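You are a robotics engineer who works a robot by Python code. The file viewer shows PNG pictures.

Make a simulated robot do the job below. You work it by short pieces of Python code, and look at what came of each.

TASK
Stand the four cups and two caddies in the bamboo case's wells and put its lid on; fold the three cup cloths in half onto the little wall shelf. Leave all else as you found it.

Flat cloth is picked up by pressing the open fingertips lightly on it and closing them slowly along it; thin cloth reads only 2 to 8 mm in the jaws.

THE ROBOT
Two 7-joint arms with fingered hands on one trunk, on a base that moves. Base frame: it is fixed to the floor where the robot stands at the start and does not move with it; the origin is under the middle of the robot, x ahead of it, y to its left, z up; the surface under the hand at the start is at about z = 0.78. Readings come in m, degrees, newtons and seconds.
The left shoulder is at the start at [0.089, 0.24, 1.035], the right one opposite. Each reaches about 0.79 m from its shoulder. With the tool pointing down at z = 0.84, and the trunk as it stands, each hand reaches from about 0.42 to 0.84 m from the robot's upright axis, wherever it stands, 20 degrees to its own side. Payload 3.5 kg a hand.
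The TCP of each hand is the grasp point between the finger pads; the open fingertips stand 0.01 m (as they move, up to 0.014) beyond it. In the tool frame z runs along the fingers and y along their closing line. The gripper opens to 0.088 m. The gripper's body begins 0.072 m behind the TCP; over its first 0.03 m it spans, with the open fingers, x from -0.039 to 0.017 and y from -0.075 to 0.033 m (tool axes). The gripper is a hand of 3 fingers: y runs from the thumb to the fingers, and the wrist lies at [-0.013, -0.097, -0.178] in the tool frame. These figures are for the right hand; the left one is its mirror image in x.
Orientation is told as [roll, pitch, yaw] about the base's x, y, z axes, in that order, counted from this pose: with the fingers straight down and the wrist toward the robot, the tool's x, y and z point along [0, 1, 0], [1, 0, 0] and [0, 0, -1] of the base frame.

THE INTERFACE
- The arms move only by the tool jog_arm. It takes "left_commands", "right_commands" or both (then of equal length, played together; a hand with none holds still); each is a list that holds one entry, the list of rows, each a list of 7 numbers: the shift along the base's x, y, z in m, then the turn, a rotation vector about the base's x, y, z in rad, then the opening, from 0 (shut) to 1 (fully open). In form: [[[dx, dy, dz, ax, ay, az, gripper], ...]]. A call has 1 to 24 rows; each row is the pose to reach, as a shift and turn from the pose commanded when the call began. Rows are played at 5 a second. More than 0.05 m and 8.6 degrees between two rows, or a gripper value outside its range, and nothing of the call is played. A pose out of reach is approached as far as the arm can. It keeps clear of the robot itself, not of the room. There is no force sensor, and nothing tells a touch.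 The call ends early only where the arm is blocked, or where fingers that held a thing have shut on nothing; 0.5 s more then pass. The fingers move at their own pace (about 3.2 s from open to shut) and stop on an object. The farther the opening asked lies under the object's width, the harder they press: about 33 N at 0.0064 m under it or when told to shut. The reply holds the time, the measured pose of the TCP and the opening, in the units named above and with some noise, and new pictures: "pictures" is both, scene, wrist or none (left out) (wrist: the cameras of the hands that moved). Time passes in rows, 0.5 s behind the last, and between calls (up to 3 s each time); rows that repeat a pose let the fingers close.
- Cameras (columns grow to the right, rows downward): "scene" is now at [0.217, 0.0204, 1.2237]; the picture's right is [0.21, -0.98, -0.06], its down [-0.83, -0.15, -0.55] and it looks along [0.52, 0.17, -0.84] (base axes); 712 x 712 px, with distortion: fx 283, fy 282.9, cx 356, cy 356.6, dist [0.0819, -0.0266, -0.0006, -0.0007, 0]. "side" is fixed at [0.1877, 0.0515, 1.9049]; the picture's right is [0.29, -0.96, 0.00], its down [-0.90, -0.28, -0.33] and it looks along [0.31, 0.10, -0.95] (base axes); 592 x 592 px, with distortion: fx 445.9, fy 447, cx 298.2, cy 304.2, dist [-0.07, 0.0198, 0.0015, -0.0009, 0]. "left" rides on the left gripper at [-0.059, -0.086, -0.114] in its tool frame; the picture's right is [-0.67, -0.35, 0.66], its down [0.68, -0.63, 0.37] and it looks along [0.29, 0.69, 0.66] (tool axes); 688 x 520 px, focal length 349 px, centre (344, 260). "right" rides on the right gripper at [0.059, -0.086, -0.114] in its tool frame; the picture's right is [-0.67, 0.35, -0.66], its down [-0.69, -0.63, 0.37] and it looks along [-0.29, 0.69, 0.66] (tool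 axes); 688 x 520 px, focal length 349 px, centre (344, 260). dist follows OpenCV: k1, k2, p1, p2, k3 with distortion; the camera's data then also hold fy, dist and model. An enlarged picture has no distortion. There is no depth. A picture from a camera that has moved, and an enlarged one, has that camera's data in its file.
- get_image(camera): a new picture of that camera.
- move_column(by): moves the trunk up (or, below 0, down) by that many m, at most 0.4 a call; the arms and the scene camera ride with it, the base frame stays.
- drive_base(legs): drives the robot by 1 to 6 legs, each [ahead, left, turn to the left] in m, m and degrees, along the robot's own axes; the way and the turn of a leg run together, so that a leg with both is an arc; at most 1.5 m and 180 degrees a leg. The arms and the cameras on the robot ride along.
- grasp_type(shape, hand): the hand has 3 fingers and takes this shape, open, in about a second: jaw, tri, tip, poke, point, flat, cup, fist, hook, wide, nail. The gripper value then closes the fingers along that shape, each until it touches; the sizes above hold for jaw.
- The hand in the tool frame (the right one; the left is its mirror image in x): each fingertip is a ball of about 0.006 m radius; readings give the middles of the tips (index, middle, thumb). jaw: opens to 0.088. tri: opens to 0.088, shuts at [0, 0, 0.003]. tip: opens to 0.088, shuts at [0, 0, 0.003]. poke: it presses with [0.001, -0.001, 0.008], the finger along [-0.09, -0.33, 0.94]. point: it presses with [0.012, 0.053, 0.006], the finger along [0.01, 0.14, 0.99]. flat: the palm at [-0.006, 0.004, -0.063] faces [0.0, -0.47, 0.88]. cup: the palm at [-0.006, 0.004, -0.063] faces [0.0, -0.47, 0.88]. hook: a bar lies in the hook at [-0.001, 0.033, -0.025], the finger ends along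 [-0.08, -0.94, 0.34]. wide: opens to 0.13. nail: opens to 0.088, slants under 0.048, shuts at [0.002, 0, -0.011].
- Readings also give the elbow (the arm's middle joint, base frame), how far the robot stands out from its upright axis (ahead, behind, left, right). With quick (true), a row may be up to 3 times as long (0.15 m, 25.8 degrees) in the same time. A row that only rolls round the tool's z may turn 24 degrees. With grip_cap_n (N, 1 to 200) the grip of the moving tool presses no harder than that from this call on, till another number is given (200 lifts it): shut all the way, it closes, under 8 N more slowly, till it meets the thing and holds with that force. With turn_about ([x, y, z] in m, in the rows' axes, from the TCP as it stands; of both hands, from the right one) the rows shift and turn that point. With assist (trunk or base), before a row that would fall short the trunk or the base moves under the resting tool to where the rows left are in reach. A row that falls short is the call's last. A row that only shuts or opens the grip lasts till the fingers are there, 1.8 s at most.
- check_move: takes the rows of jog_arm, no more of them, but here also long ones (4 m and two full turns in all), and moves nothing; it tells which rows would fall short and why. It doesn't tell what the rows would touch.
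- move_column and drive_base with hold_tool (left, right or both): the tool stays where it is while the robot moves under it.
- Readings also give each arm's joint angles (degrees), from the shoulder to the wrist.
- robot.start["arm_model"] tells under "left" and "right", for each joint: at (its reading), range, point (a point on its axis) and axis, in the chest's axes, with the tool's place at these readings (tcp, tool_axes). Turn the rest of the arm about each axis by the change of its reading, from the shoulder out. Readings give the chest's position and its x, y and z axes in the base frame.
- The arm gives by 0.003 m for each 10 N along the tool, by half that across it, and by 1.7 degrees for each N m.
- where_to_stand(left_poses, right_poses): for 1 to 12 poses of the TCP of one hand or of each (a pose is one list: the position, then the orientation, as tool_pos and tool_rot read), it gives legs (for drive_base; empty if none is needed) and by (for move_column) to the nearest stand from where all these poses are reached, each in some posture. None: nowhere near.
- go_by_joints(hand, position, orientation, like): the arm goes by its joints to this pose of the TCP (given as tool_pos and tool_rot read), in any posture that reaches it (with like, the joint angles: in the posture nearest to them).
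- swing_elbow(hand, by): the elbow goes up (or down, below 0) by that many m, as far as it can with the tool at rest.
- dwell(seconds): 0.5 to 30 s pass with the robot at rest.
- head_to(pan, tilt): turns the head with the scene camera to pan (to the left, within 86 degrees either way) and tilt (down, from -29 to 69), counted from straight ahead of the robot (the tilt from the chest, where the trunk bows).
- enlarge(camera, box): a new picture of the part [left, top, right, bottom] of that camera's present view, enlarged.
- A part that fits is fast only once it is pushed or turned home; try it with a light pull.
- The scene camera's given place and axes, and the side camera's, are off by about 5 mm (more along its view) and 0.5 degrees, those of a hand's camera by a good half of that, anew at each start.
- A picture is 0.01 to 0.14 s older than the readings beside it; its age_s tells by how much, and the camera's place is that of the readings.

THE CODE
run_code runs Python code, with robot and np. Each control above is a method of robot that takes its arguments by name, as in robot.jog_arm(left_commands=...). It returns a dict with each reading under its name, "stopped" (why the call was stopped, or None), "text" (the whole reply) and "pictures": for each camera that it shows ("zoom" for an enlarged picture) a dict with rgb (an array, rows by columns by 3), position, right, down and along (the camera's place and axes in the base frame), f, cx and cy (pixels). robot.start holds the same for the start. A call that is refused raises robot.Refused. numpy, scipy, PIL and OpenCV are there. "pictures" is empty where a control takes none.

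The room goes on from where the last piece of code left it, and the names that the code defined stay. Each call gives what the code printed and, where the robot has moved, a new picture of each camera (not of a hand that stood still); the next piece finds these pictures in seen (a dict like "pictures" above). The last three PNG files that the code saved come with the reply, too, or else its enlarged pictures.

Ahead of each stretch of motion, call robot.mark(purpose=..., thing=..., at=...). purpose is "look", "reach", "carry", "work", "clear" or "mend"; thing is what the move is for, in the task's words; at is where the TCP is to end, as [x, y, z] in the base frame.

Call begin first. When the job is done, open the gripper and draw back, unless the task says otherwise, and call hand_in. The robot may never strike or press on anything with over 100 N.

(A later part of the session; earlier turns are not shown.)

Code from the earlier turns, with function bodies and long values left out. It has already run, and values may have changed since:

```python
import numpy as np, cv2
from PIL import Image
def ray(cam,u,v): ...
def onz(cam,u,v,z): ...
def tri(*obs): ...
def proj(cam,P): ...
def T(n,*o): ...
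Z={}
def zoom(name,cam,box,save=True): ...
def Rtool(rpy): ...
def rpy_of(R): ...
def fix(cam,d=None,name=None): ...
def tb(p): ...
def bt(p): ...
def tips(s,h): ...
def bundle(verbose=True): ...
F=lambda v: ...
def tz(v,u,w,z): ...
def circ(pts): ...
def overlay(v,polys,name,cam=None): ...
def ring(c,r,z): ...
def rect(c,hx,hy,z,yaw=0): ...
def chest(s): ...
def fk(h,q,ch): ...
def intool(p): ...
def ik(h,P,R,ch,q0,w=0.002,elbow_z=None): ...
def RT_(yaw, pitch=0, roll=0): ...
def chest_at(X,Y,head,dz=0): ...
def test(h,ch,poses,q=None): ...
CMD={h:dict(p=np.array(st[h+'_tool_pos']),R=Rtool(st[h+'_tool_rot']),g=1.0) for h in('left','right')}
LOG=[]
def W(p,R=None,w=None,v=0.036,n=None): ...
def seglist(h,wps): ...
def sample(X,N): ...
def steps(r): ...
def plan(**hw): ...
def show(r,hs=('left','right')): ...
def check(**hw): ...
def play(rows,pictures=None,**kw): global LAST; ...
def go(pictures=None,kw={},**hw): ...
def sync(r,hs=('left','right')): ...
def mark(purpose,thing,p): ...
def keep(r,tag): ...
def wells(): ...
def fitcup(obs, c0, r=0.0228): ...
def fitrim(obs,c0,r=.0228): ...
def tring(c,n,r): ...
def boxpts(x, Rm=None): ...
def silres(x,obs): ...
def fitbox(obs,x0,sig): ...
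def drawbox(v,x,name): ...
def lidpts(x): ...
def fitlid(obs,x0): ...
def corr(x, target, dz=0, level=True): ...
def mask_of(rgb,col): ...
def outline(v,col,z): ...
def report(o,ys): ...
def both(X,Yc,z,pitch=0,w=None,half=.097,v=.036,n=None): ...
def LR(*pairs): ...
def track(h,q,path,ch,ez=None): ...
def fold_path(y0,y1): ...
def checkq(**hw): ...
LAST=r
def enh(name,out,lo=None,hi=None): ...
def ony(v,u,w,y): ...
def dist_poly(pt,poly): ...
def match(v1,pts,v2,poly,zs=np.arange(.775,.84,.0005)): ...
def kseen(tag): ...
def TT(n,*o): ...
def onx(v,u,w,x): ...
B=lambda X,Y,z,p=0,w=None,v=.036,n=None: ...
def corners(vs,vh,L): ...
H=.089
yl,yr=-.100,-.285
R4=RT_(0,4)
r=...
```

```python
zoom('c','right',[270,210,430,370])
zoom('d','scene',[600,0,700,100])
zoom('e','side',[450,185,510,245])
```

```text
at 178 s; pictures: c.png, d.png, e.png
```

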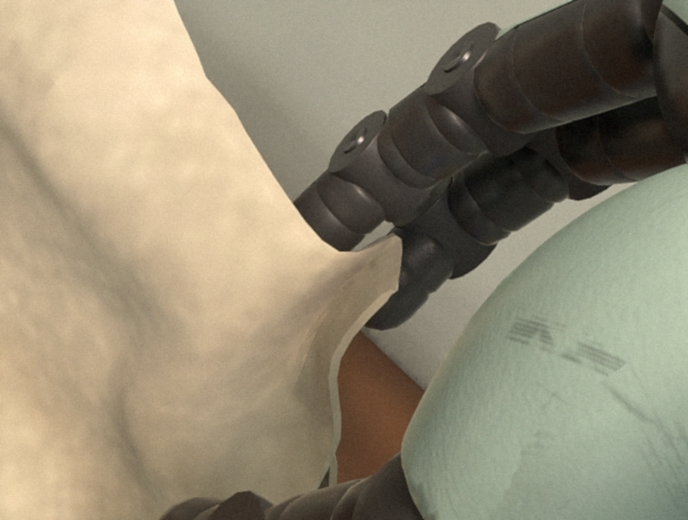

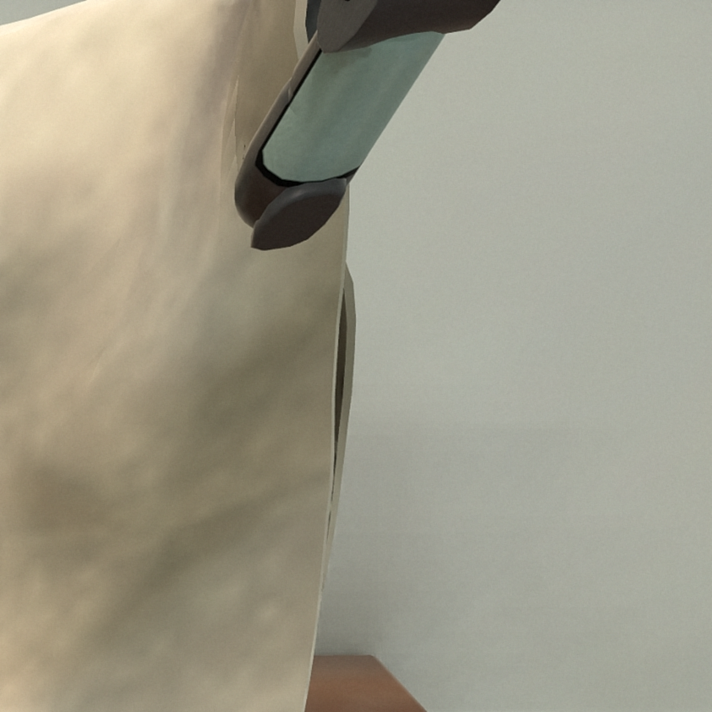

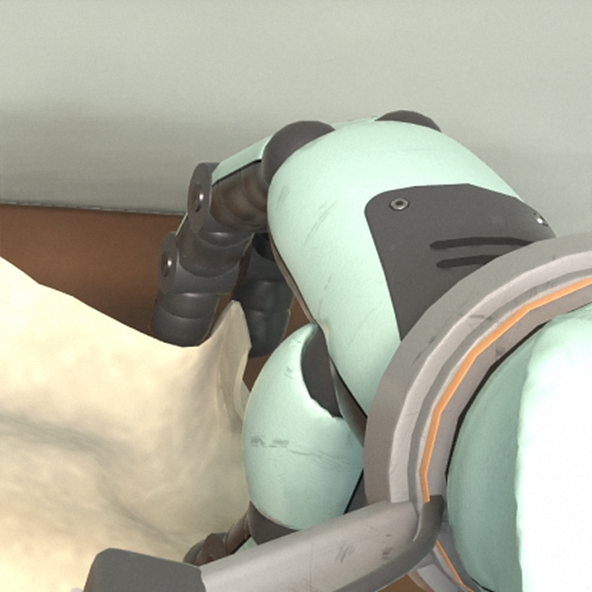

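```python
kseen('s1')
print([k for k in Z if k.startswith('s1')])
print({k:v for k,v in LAST.items() if k not in('pictures','text')})
```

```text
['s1_scene', 's1_right', 's1_left', 's1_side']
{'stopped': None, 'time_s': 177.6, 'left_tool_pos': [0.6263, 0.0397, 1.1705], 'left_tool_rot': [0.0, -3.9, 13.0], 'left_opening': 0.037, 'left_shape': 'jaw', 'left_fingertips': [[-0.0052, 0.0259, 0.0045], [0.0097, 0.0258, 0.0029], [-0.0001, -0.0273, 0.0034]], 'left_joint angles': [120.9, 39.4, -46.0, 72.2, 110.1, -132.1, 99.0], 'left_elbow': [0.359, 0.197, 1.171], 'right_tool_pos': [0.667, -0.1407, 1.1707], 'right_tool_rot': [0.1, -4.3, 12.7], 'right_opening': 0.0402, 'right_shape': 'jaw', 'right_fingertips': [[0.0054, 0.0261, 0.0033], [-0.0086, 0.0257, 0.0038], [0.0002, -0.0276, 0.0025]], 'right_joint angles': [139.4, 58.0, -85.0, 79.0, -119.5, 98.6, -158.2], 'right_elbow': [0.432, -0.417, 1.243], "left joints allow a turn about the tool's z of": [90.0, -70.0], "right joints allow a turn about the tool's z of": [80.0, -10.0], 'trunk travel left (down, up)': [-0.13, 0.325], 'robot x, y, heading': [0.0375, -0.1559, 12.7], 'stands out': [0.67, 0.26, 0.35, 0.41], 'chest position': [0.0926, -0.1438, 1.0437], 'chest axes': [[0.9367, 0.2119, -0.2786], [-0.2206, 0.9754, 0.0003], [0.2718, 0.0612, 0.9604]], 'head pan, tilt': [12.8, 41.2]}
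at 178 s; pictures: none, as the robot has not moved
```

```python
TT('botL',('b',111,377),('s1_left',448,387))
TT('topL',('b',122,358),('s1_left',441,363))
TT('creaseL',('b',155,250),('s1_left',366,243))
TT('creaseL2',('b',180,228),('s1_right',113,45))
TT('botR',('b',589,413),('s1_right',255,489),('a',494,361))
TT('topR',('b',602,353),('s1_right',281,454))
TT('wedge',('b',615,56),('c',399,236),('e',233,301))
print(tz('b',111,377,1.081),tz('b',589,413,1.081))
```

```text
botL [ 0.6126 -0.0906  1.0806] [0.0, 0.0]
topL [ 0.6241 -0.0957  1.0858] [0.0006, 0.0006]
creaseL [ 0.723  -0.102   1.1094] [0.0013, 0.0013]
creaseL2 [ 0.6991 -0.1158  1.1254] [0.0012, 0.0012]
botR [ 0.5757 -0.3282  1.0837] [0.0011, 0.0008, 0.0003]
topR [ 0.5902 -0.3243  1.1023] [0.0004, 0.0004]
wedge [ 0.6425 -0.286   1.1831] [0.0019, 0.0006, 0.0014]
[ 0.6115 -0.0907  1.081 ] [ 0.5817 -0.3302  1.081 ]
at 178 s; pictures: none, as the robot has not moved
```

```python
def thumbW(x,y,z,p,w,v=.012,n=None):
    a=np.radians(p);t=np.array([x,y,z])+(w/2+.0075)*np.array([np.cos(a),0,np.sin(a)])-.003*np.array([np.sin(a),0,-np.cos(a)])
    return W(t,RT_(0,p),w,v,n)
R0=RT_(0,0)
Lw=[W([0.655,-0.125,1.120],R0,0.036,0.02),W([0.658,-0.125,1.090],R0,0.036,0.008),W([0.633,-0.117,1.090],R0,0.036,0.006),W([0.633,-0.117,1.090],R0,0.036,n=5)]
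Rw=[W([0.625,-0.292,1.167],RT_(0,10),0.026,0.02),W([0.634,-0.302,1.158],RT_(0,16),0.016,0.02),W([0.662,-0.320,1.122],RT_(0,24),0.016,0.012),thumbW(0.658,-0.324,1.087,26,0.016,n=5)]
print(check(left=Lw,right=Rw))
print(check(right=[thumbW(0.658,-0.324,1.087,26,0.016,v=.036),thumbW(0.658,-0.324,1.087,40,0.06,n=4)]))
```

```text
rows 18
every row is in reach
left fingertips at the last pose, as now bent (base frame): [[0.669, 0.027, 1.086], [0.666, 0.041, 1.087], [0.617, 0.02, 1.087]]
right fingertips at the last pose, as now bent (base frame): [[0.748, -0.157, 1.105], [0.752, -0.17, 1.104], [0.703, -0.172, 1.082]]
None
rows 8
every row is in reach
right fingertips at the last pose, as now bent (base frame): [[0.759, -0.154, 1.128], [0.763, -0.168, 1.127], [0.721, -0.168, 1.094]]
None
at 178 s; pictures: scene, side
```

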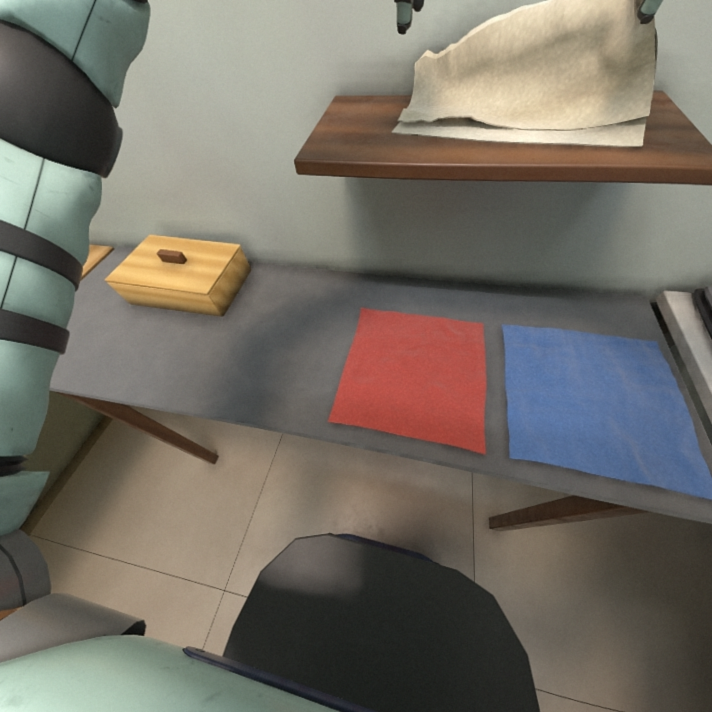

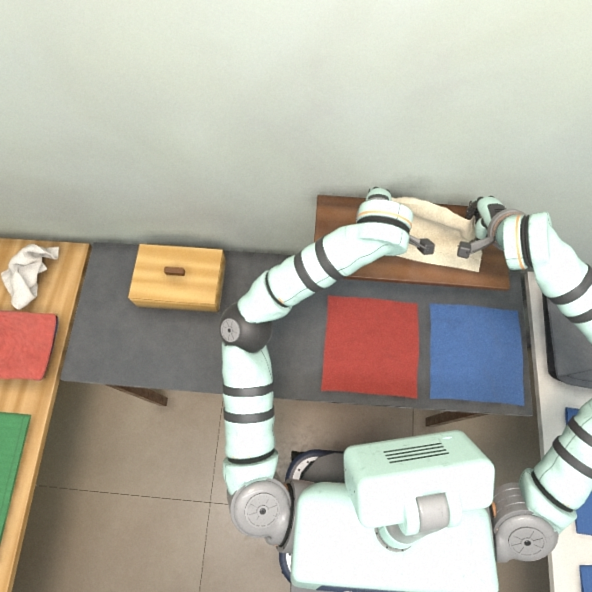

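```python
mark('mend','cream cup cloth',[0.662,-0.320,1.122])
r=go(left=Lw[:3],right=Rw[:3])
zoom('a','side',[310,170,510,330])
zoom('b','scene',[335,20,695,200])
```

```text
t 181.3 stopped None
left tab [ 0.6323 -0.1175  1.0926] err mm [-0.7 -0.5  2.6] rpy [-0.2 -0.1 -0. ] open 0.0356 elbow [0.409 0.109 1.123] q [112.3, 36.4, -46.0, 75.7, 104.7, -128.3, 99.7]
right tab [ 0.6621 -0.3198  1.1222] err mm [0.1 0.2 0.2] rpy [  0.4 -24.    0.2] open 0.0159 elbow [ 0.327 -0.559  1.194] q [127.1, 68.2, -82.0, 98.0, -139.0, 79.2, -136.4]
at 181 s; pictures: scene, right, left, side, a.png, b.png
```

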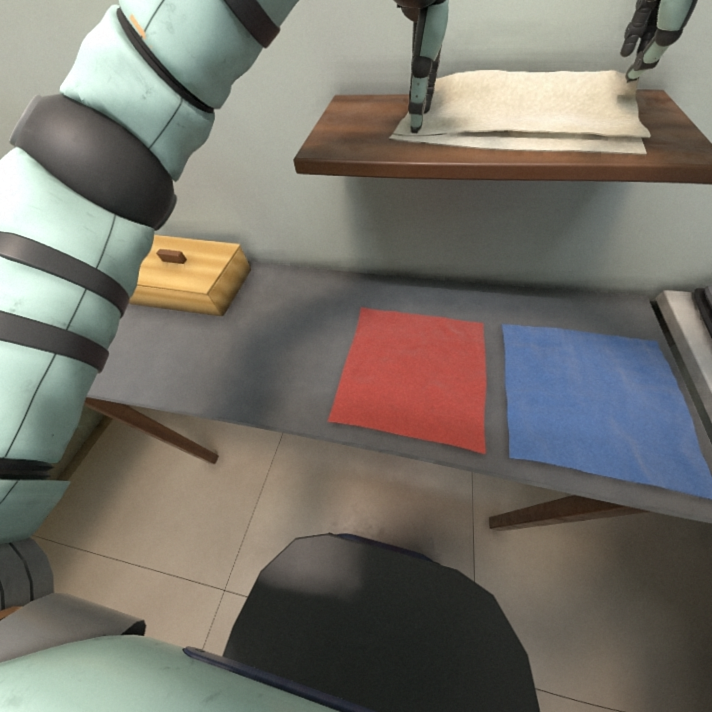

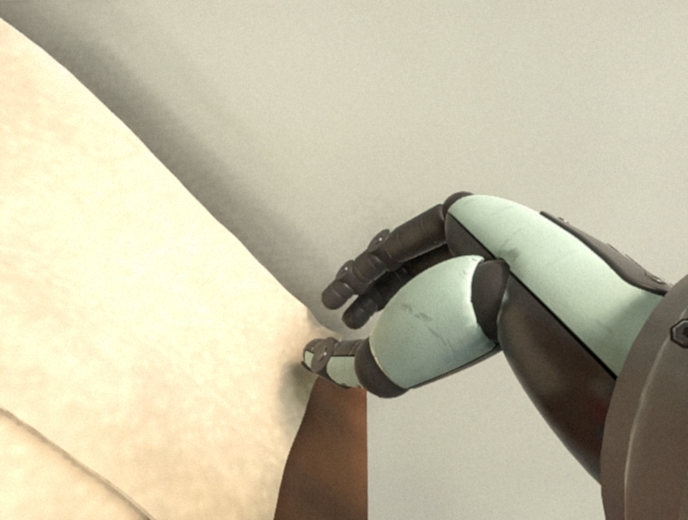

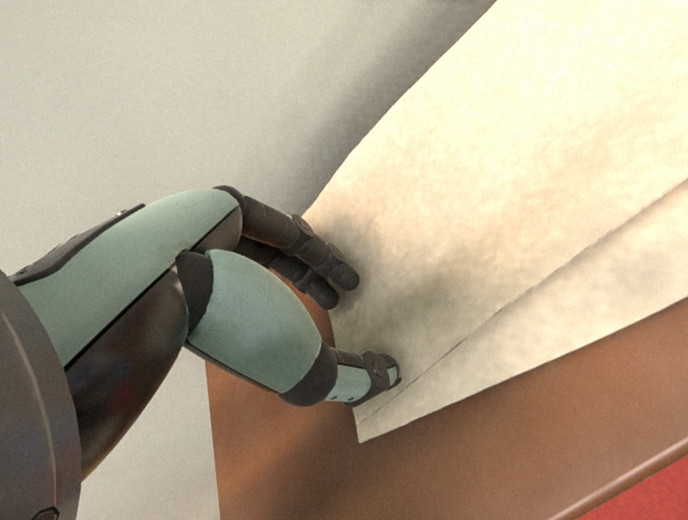

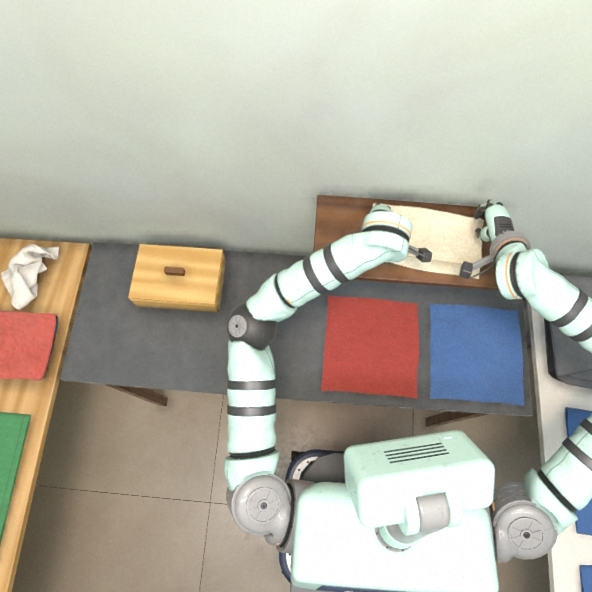

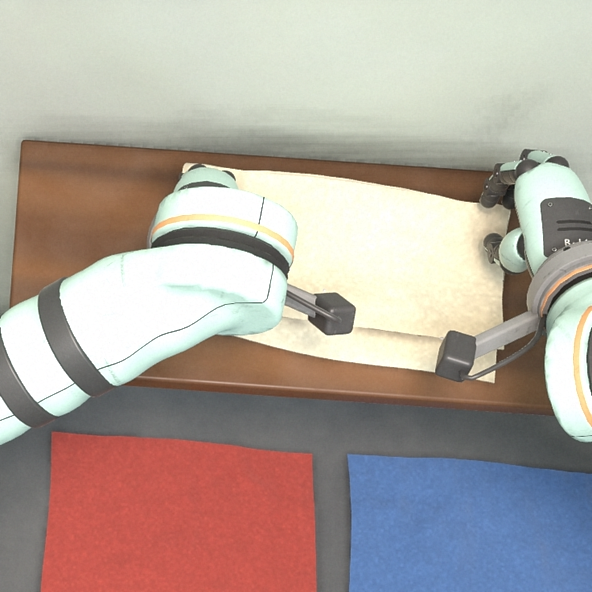

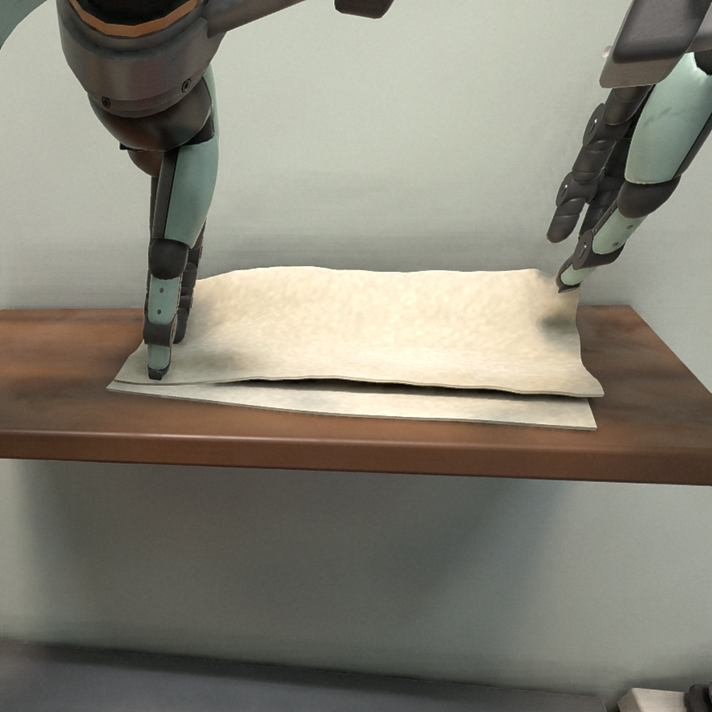

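```python
mark('clear','cream cup cloth',[0.50,-0.165,1.16])
r=go(left=[W([0.633,-0.117,1.120],R0,0.036,0.014),W([0.61,-0.108,1.160],R0,0.044,0.03),W([0.50,-0.080,1.16],R0,0.048,0.04)],
     right=[W([0.660,-0.320,1.145],RT_(0,22),0.02,0.014),W([0.62,-0.305,1.175],RT_(0,14),0.03,0.03),W([0.50,-0.260,1.16],R0,0.048,0.04)])
zoom('a','side',[310,170,510,330])
zoom('b','scene',[335,20,695,200])
```

```text
t 184.3 stopped None
left tab [ 0.4994 -0.0805  1.1605] err mm [-0.6 -0.5  0.5] rpy [-0.   0.2 -0. ] open 0.0473 elbow [0.356 0.182 1.206] q [126.8, 55.4, -54.6, 99.9, 137.7, -137.2, 123.1]
right tab [ 0.4996 -0.2595  1.1598] err mm [-0.4  0.5 -0.2] rpy [ 0.2 -0.5  0.1] open 0.0462 elbow [ 0.297 -0.53   1.258] q [144.8, 64.9, -81.3, 102.6, -117.5, 109.4, -145.8]
at 184 s; pictures: scene, right, left, side, a.png, b.png
```

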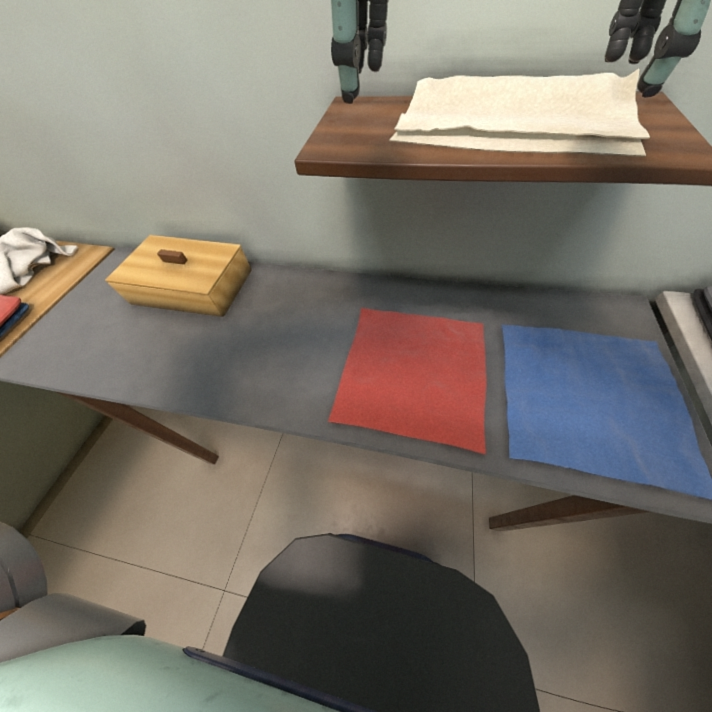

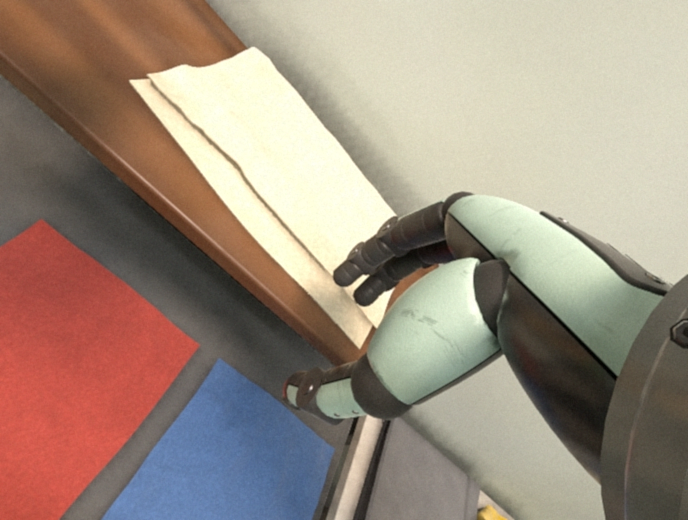

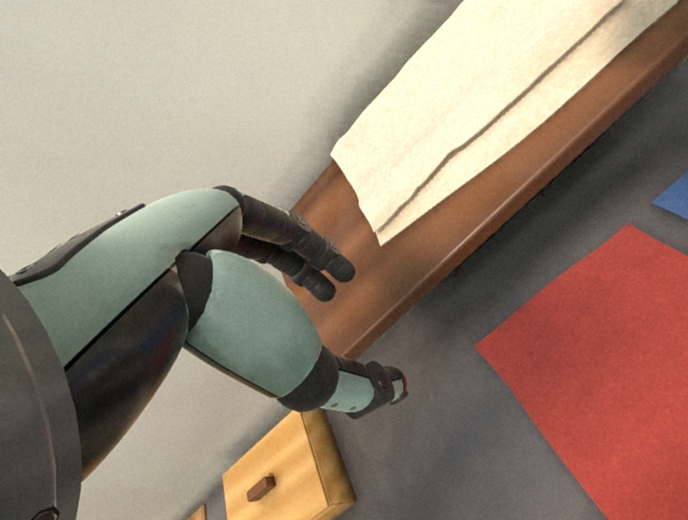

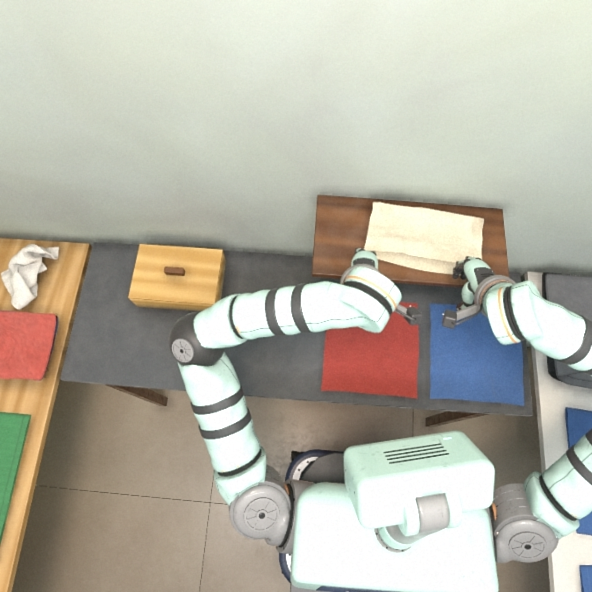

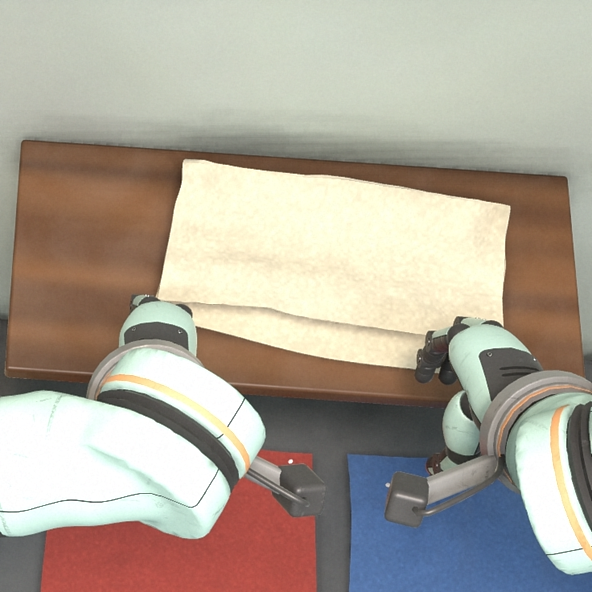

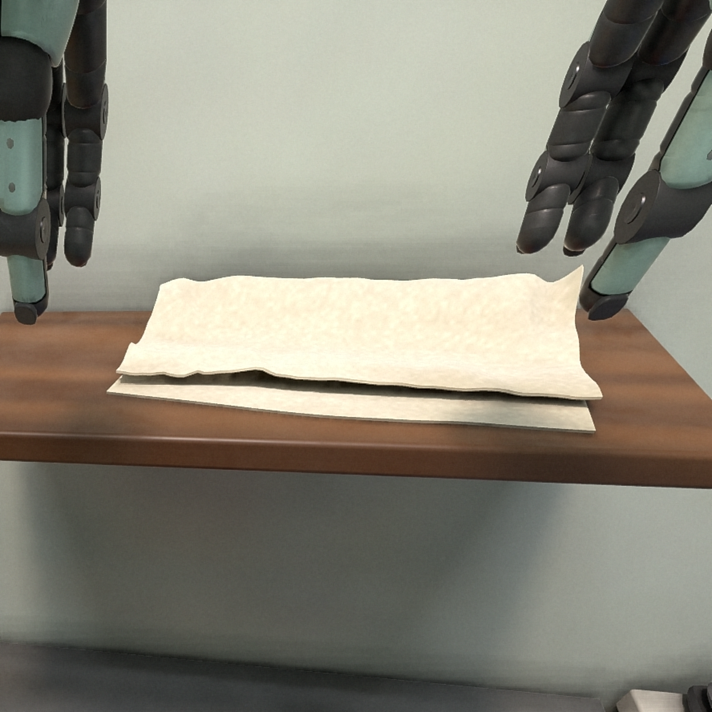

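```python
kseen('s2')
TT('botL',('b',107,392),('s2_left',380,245),('s2_right',130,80))
TT('topL',('b',116,372),('s2_left',375,232),('s2_right',148,74))
TT('creaseL',('b',161,284),('s2_left',332,156),('a',184,160),('s2_right',256,47))
TT('creaseR',('b',582,266),('a',510,206))
print('botR',tz('b',595,431,1.081),'topR',tz('b',602,398,1.092))
print('bot mid',tz('b',350,418,1.081),tz('a',340,361,1.081))
TT('top mid',('b',265,372),('a',268,308))
TT('crease mid',('b',355,279),('a',340,180))
zoom('c','scene',[320,290,500,470])
o=outline('c','red',0.781);report(o,[-.06,-.08,-.16,-.24,-.26])
```

```text
botL [ 0.597  -0.0902  1.0791] [0.0005, 0.0015, 0.0016]
topL [ 0.605  -0.0942  1.0859] [0.0005, 0.0009, 0.0012]
creaseL [ 0.7077 -0.108   1.0976] [0.0007, 0.0027, 0.0015, 0.0018]
creaseR [ 0.6819 -0.3336  1.1108] [0.0008, 0.0008]
botR [ 0.5645 -0.3289  1.081 ] topR [ 0.5711 -0.3262  1.092 ]
bot mid [ 0.5702 -0.22    1.081 ] [ 0.568  -0.2235  1.081 ]
top mid [ 0.6006 -0.1738  1.0889] [0.0018, 0.0018]
crease mid [ 0.6984 -0.2211  1.1016] [0.0016, 0.0016]
  y -0.060: 0.3612 0.6125 mid 0.4868 len 0.2513
  y -0.080: 0.3618 0.6116 mid 0.4867 len 0.2498
  y -0.160: 0.3612 0.6129 mid 0.4870 len 0.2517
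  y -0.240: 0.3619 0.6101 mid 0.4860 len 0.2483
  y -0.260: 0.3604 0.6095 mid 0.4850 len 0.2491
  sides -0.0409 -0.2843
at 184 s; pictures: c.png
```

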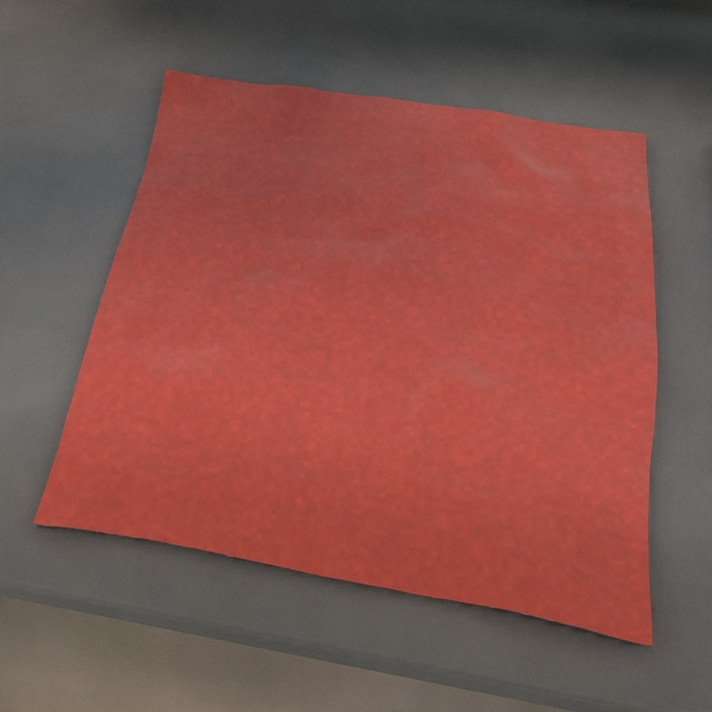

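```python
H=0.0885;Yc=-0.1625;XM=0.488
pw=LR(B(0.472,Yc,1.09,0,0.048,0.04),B(0.472,Yc,0.95,0,0.048,0.047),B(XM,Yc,0.83,-1,0.048,0.044),B(XM,Yc,0.797,-1,0.048,0.018),B(XM,Yc,0.788,-1,0.048,0.005))
checkq(**pw)
mark('reach','red cup cloth',[XM,Yc,0.788])
r=go(**pw)
keep(r,'r0') if r.get('pictures') else None
print(r['left_fingertips'],r['right_fingertips'])
```

```text
13 every row is in reach
t 187.4 stopped None
left tab [ 0.4874 -0.0738  0.7904] err mm [-0.6  0.2  2.4] rpy [ 0.1  0.8 -0.2] open 0.0478 elbow [0.361 0.224 0.948] q [73.1, 48.5, -62.2, 126.5, 75.3, -116.7, 124.7]
right tab [ 0.4866 -0.2502  0.7903] err mm [-1.4  0.8  2.3] rpy [0.4 0.6 0.1] open 0.0467 elbow [ 0.385 -0.529  1.085] q [104.5, 54.5, -97.8, 127.5, -161.2, 89.1, -97.8]
[[-0.0052, 0.0295, 0.0028], [0.0098, 0.0303, 0.0024], [0.0001, -0.0298, 0.0029]] [[0.0052, 0.0308, 0.0041], [-0.0097, 0.031, 0.0034], [0.0, -0.0312, 0.0013]]
at 187 s; pictures: scene, right, left, side
```

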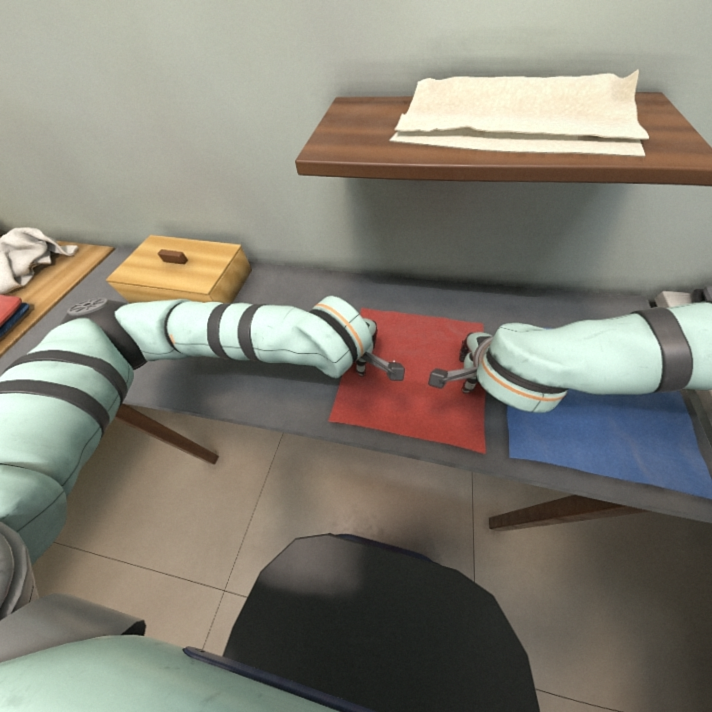

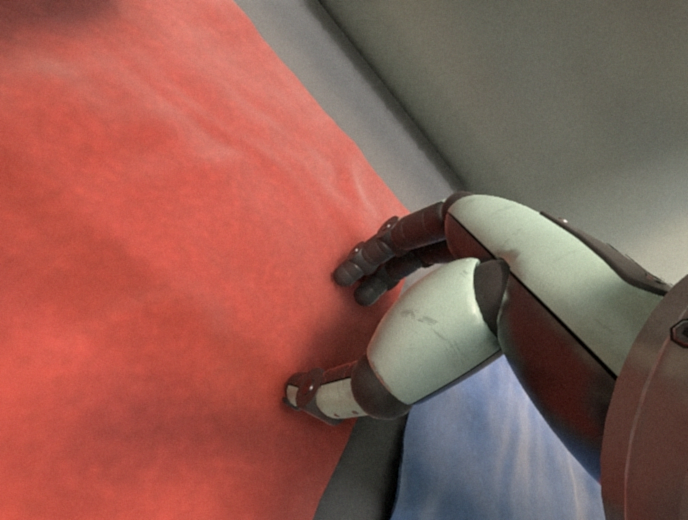

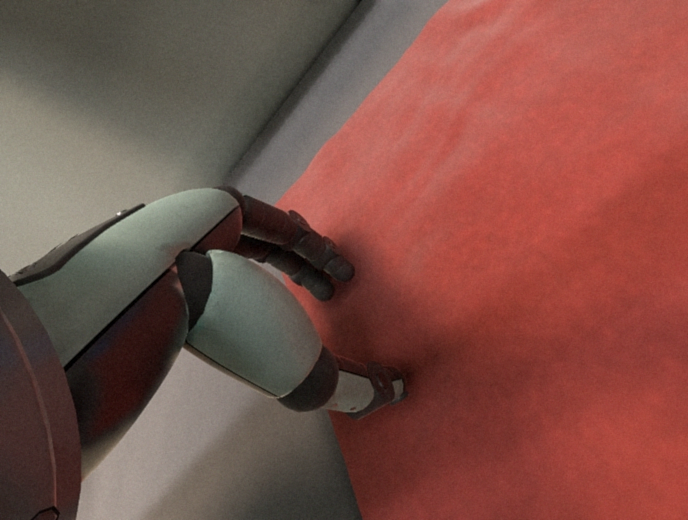

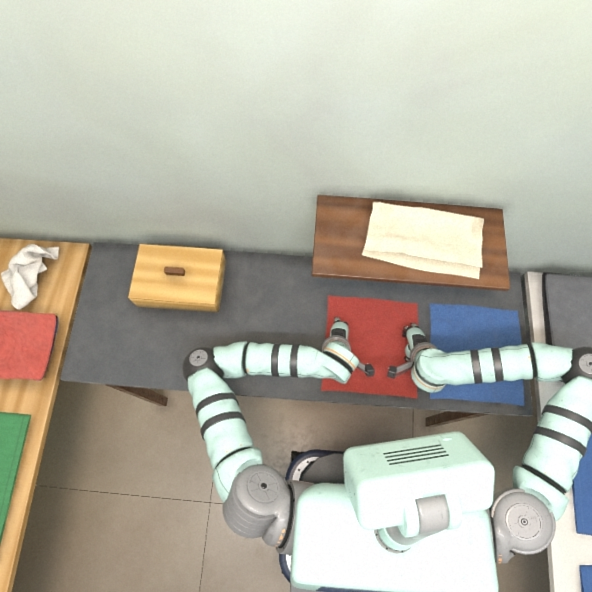

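```python
r=go(kw=dict(grip_cap_n=20),**LR(B(XM,Yc,0.788,-1,0.0,n=12),B(XM,Yc,0.788,-1,0.0,n=2)))
print(r['left_fingertips'],r['right_fingertips'])
zoom('a','side',[305,280,435,410])
zoom('c','scene',[320,290,500,470])
o=outline('a','red',0.781)
```

```text
t 194.4 stopped None
left tab [ 0.4871 -0.0735  0.7894] err mm [-0.9  0.5  1.4] rpy [ 0.1  1.1 -0.2] open 0.0 elbow [0.361 0.224 0.948] q [73.1, 48.6, -62.2, 126.5, 75.6, -116.7, 124.7]
right tab [ 0.4866 -0.2507  0.7893] err mm [-1.4  0.3  1.3] rpy [ 0.4  0.9 -0. ] open 0.0 elbow [ 0.385 -0.529  1.085] q [104.5, 54.5, -97.8, 127.5, -160.9, 89.0, -97.9]
[[-0.0056, -0.0011, 0.0033], [0.0073, 0.0004, 0.0022], [0.0008, 0.0012, 0.003]] [[0.0061, -0.0006, 0.0027], [-0.007, 0.0022, 0.0018], [-0.0001, 0.002, 0.0014]]
at 194 s; pictures: scene, right, left, side, a.png, c.png
```

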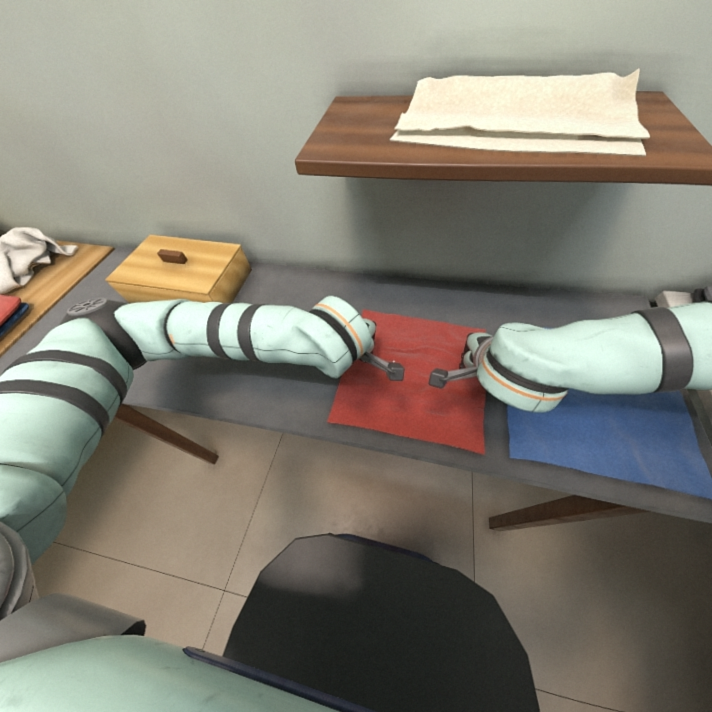

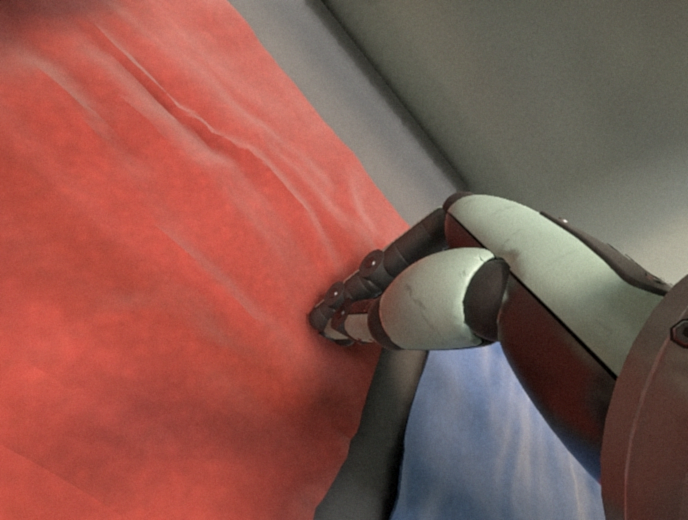

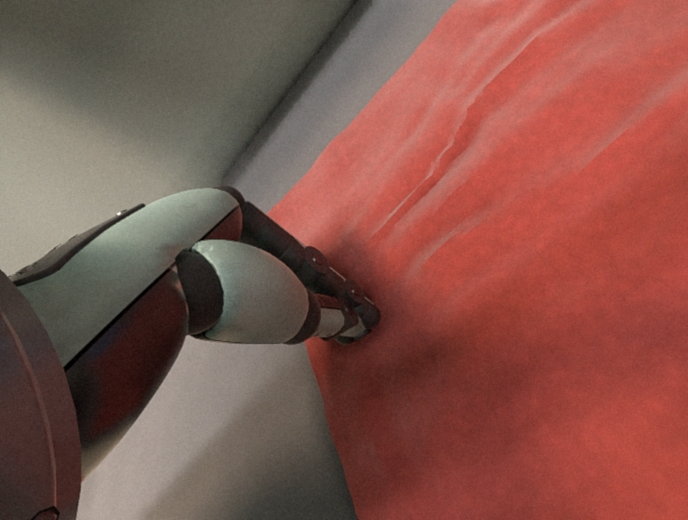

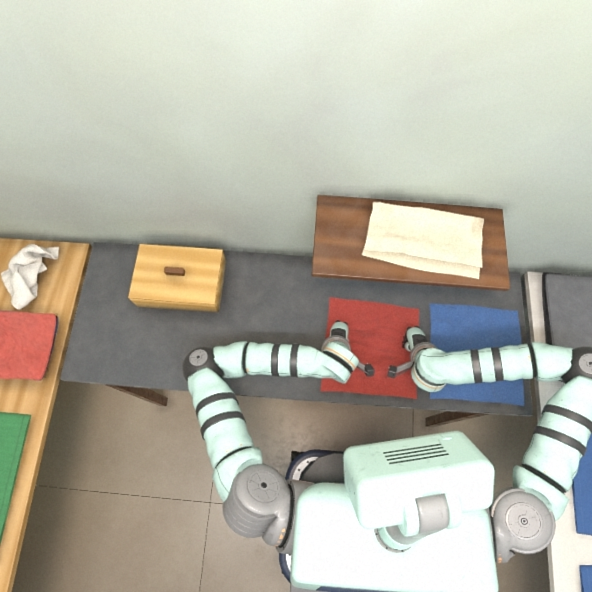

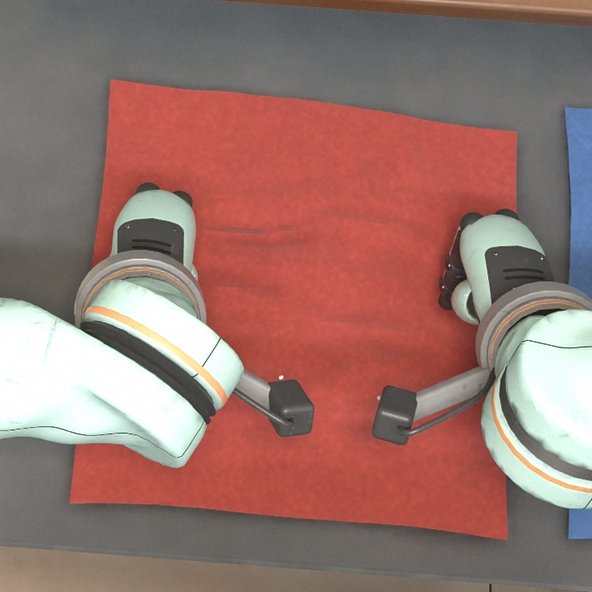

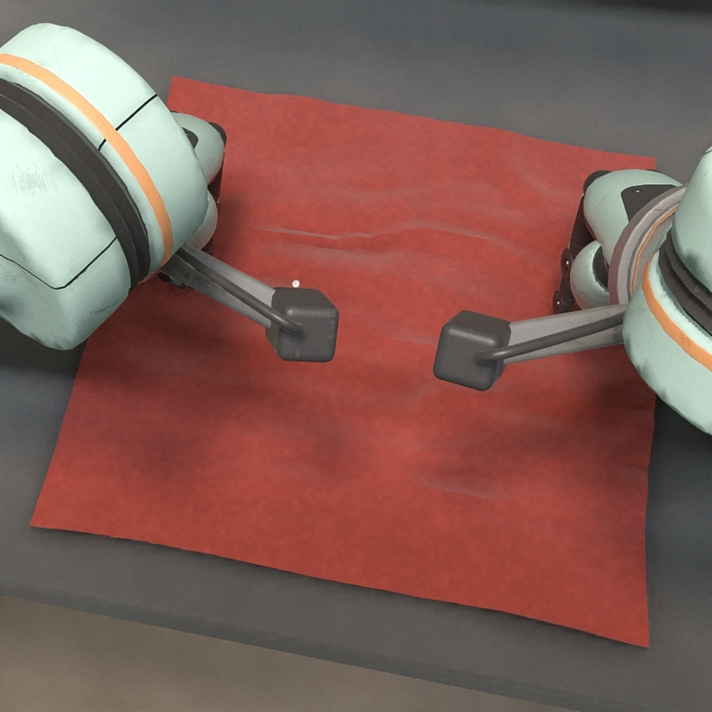

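```python
for v in ('a','c'):
    m=mask_of(Z[v]['rgb'],'red');cam=F(v)
    ys,xs=np.nonzero(m[::2,::2]);P=np.array([tb(onz(cam,2.*u,2.*w,0.781)) for u,w in zip(xs,ys) if not (m[2*w-2:2*w+3,2*u-2:2*u+3]>0).all()])
    print(v)
    for y in (-.05,-.074,-.12,-.16,-.2,-.251,-.275):
        s=P[np.abs(P[:,1]-y)<.004,0];print(y,s.min().round(4),s.max().round(4))
print(list(Z.keys()))
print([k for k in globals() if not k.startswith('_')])
```

```text
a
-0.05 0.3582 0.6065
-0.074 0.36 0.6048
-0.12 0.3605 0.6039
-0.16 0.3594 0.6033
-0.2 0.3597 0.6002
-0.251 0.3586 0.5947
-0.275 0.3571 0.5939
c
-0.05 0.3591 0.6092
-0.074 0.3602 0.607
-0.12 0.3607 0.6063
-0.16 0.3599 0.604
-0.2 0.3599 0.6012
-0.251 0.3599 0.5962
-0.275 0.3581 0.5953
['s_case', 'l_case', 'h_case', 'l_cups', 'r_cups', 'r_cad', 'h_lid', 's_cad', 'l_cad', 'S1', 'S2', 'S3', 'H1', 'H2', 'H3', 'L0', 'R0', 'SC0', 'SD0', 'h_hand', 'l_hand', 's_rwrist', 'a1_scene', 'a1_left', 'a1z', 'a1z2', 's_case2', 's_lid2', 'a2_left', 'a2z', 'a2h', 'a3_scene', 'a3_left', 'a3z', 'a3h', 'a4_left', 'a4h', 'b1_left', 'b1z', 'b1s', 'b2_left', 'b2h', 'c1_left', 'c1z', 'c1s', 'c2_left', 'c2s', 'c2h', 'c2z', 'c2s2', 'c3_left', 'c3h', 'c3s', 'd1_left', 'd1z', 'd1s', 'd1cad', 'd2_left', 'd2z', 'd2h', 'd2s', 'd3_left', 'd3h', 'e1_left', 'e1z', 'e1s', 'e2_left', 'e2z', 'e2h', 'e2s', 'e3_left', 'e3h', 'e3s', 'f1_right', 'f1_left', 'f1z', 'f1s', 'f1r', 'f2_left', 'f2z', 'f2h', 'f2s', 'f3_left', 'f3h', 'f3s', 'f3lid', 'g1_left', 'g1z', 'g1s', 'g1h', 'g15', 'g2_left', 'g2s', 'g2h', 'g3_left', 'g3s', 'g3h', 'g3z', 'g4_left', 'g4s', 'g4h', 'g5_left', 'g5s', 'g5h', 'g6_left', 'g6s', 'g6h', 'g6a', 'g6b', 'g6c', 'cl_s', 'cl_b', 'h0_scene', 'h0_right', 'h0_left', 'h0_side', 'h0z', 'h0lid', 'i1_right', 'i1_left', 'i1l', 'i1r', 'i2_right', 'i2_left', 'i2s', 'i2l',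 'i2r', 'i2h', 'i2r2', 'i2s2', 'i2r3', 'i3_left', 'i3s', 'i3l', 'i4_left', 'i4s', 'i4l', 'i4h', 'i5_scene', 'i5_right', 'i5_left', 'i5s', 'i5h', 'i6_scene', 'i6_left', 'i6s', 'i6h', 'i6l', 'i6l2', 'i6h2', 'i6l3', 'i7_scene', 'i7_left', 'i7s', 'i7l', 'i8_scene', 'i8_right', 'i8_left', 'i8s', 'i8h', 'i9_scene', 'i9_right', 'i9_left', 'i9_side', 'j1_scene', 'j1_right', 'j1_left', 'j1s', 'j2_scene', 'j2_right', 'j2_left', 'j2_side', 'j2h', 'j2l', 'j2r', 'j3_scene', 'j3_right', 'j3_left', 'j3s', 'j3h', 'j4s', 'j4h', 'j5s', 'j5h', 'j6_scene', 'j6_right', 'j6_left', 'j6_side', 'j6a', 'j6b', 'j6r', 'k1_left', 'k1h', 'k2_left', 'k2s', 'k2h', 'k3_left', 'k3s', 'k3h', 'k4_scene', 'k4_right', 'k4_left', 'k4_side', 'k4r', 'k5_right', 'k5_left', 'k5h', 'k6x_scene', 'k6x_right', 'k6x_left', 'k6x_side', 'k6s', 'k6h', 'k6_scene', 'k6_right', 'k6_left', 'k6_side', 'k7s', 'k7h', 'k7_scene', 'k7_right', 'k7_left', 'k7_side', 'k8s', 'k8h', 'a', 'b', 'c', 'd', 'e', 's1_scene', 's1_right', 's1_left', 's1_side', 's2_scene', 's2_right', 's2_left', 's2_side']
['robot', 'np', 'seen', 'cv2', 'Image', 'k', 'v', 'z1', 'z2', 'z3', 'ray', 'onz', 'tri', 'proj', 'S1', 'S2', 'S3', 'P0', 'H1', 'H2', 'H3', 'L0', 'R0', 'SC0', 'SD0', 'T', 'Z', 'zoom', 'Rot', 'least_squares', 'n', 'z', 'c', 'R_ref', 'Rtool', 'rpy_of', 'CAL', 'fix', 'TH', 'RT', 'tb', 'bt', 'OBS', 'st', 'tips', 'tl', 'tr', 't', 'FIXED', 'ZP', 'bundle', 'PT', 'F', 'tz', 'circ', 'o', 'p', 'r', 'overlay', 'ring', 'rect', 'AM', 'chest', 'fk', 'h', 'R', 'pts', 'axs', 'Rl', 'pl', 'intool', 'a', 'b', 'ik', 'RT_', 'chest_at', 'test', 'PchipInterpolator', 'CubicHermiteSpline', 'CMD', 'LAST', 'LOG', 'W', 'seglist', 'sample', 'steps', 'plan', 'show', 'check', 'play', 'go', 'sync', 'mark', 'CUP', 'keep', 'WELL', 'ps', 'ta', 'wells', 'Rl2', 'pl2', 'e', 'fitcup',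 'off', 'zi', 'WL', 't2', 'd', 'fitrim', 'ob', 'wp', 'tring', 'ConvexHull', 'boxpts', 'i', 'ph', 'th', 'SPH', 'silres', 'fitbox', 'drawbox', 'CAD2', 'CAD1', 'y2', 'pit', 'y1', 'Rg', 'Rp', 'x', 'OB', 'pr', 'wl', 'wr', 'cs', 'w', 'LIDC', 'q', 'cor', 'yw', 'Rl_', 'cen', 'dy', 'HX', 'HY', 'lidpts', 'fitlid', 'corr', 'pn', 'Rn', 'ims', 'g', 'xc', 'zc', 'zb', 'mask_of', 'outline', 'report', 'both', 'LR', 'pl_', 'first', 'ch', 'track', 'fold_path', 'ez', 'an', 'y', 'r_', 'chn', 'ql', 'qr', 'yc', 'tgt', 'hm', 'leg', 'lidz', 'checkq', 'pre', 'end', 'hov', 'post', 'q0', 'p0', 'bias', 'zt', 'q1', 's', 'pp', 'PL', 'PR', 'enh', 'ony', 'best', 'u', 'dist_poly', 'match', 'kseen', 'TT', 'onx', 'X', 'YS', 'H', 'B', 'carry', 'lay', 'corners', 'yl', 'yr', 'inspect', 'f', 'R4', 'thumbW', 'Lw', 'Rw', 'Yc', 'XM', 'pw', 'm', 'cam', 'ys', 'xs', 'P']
at 194 s; pictures: none, as the robot has not moved
```

```python
print(len(LOG),type(LOG[-1]))
for e in LOG[-32:]:
    if isinstance(e,dict):
        print(e.get('time_s'),np.round(tb(e['left_tool_pos']),4),e['left_tool_rot'][1],e['left_opening'],'|',np.round(tb(e['right_tool_pos']),4),e['right_tool_rot'][1],e['right_opening'])
    else: print(str(e)[:200])
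def grid(names,fn,cols=3,wd=460):
    ims=[cv2.resize(Z[n]['rgb'],(wd,int(wd*0.76))) if Z[n]['rgb'].shape[0]<Z[n]['rgb'].shape[1] else cv2.resize(Z[n]['rgb'],(wd,int(wd*0.76))) for n in names]
    for im,n in zip(ims,names): cv2.putText(im,n,(5,20),0,0.7,(255,255,0),2)
    while len(ims)%cols: ims.append(np.zeros_like(ims[0]))
    Image.fromarray(np.vstack([np.hstack(ims[i:i+cols]) for i in range(0,len(ims),cols)])).save(fn)
grid(['j1_right','j1_left','j1s','j2_right','j2_left','j2h','j3_right','j3_left','j3s'],'g1.png')
grid(['k1_left','k1h','k2_left','k2s','k3_left','k3s','j2l','j2r','j3h'],'g2.png')
```

```text
65 <class 'dict'>
92.7 [0.6165 0.3482 0.8727] -4.8 0.0089 | [ 0.3996 -0.2539  1.0114] 0.1 0.0877
94.3 [0.6174 0.3511 0.8699] -3.2 0.0089 | [ 0.3996 -0.2538  1.0114] 0.1 0.0877
96.0 [0.6181 0.3511 0.8598] -3.2 0.01 | [ 0.3993 -0.254   1.0114] 0.1 0.0877
98.8 [0.5882 0.351  0.9007] -0.2 0.0464 | [ 0.3997 -0.2543  1.0112] 0.2 0.0877
103.8 [0.4844 0.2045 0.813 ] -0.1 0.0464 | [0.4831 0.0089 0.811 ] 0.2 0.0473
109.2 [0.4844 0.2054 0.79  ] 0.0 0.0467 | [0.483  0.0161 0.7899] -0.2 0.0473
115.8 [0.4837 0.2049 0.7896] 0.0 0.0 | [0.4828 0.0164 0.7904] -0.2 0.0103
119.4 [0.4776 0.1907 0.7897] -0.2 0.0467 | [0.4828 0.0163 0.7905] -0.2 0.0103
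122.6 [0.4773 0.1906 0.7895] -0.1 0.0175 | [0.4827 0.0164 0.7905] -0.3 0.0103
124.5 [0.4772 0.1903 0.7887] 0.0 0.0078 | [0.4829 0.0165 0.7904] -0.2 0.0103
127.4 [0.4808 0.1905 0.8301] 0.0 0.0022 | [0.4819 0.0158 0.8299] -0.2 0.007
130.3 [0.4964 0.1985 0.8138] 0.0 0.044 | [0.4823 0.0156 0.8301] -0.2 0.007
134.3 [0.5099 0.1931 0.7899] 0.0 0.0062 | [0.4819 0.0155 0.8303] -0.2 0.007
137.1 [0.4828 0.197  0.9448] 0.0 0.0049 | [0.4831 0.0143 0.9453] -0.2 0.007
143.2 [ 0.5861 -0.1031  1.2116] -3.9 0.0049 | [ 0.5856 -0.2872  1.2119] -4.3 0.007
147.6 [ 0.6795 -0.1032  1.1056] -3.9 0.0049 | [ 0.6793 -0.2868  1.1054] -4.3 0.007
149.2 [ 0.6623 -0.1059  1.0971] -3.9 0.0049 | [ 0.6793 -0.2897  1.096 ] -4.3 0.007
150.4 [ 0.6819 -0.1056  1.0973] -3.8 0.0049 | [ 0.6794 -0.2898  1.096 ] -4.3 0.007
153.7 [ 0.6682 -0.1037  1.1453] -3.9 0.0308 | [ 0.6683 -0.2892  1.1445] -4.3 0.0313
157.0 [ 0.6829 -0.1029  1.093 ] -3.9 0.0065 | [ 0.6683 -0.2897  1.1444] -4.3 0.0313
159.0 [ 0.6686 -0.1029  1.1205] -3.9 0.0054 | [ 0.6684 -0.2896  1.1443] -4.3 0.0313
160.5 [ 0.6546 -0.1073  1.1061] -3.9 0.0054 | [ 0.6685 -0.2895  1.1443] -4.3 0.0313
164.3 [ 0.6777 -0.1034  1.1122] -3.9 0.0054 | [ 0.6834 -0.2814  1.0954] -4.3 0.0081
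167.2 [ 0.6215 -0.1031  1.188 ] -3.9 0.0054 | [ 0.6216 -0.2808  1.1803] -4.3 0.0016
169.1 [ 0.6598 -0.0994  1.166 ] -3.9 0.0054 | [ 0.6498 -0.2844  1.1606] -4.3 0.0016
171.2 [ 0.637  -0.1001  1.1579] -3.9 0.0054 | [ 0.6287 -0.2846  1.1525] -4.3 0.0016
172.8 [ 0.6839 -0.1004  1.11  ] -3.8 0.0054 | [ 0.6815 -0.2847  1.1059] -4.2 0.0016
177.6 [ 0.6195 -0.1     1.1705] -3.9 0.037 | [ 0.6193 -0.285   1.1707] -4.3 0.0402
181.3 [ 0.6323 -0.1175  1.0926] -0.1 0.0356 | [ 0.6621 -0.3198  1.1222] -24.0 0.0159
184.3 [ 0.4994 -0.0805  1.1605] 0.2 0.0473 | [ 0.4996 -0.2595  1.1598] -0.5 0.0462
187.4 [ 0.4874 -0.0738  0.7904] 0.8 0.0478 | [ 0.4866 -0.2502  0.7903] 0.6 0.0467
194.4 [ 0.4871 -0.0735  0.7894] 1.1 0.0 | [ 0.4866 -0.2507  0.7893] 0.9 0.0
at 194 s; pictures: g1.png, g2.png
```

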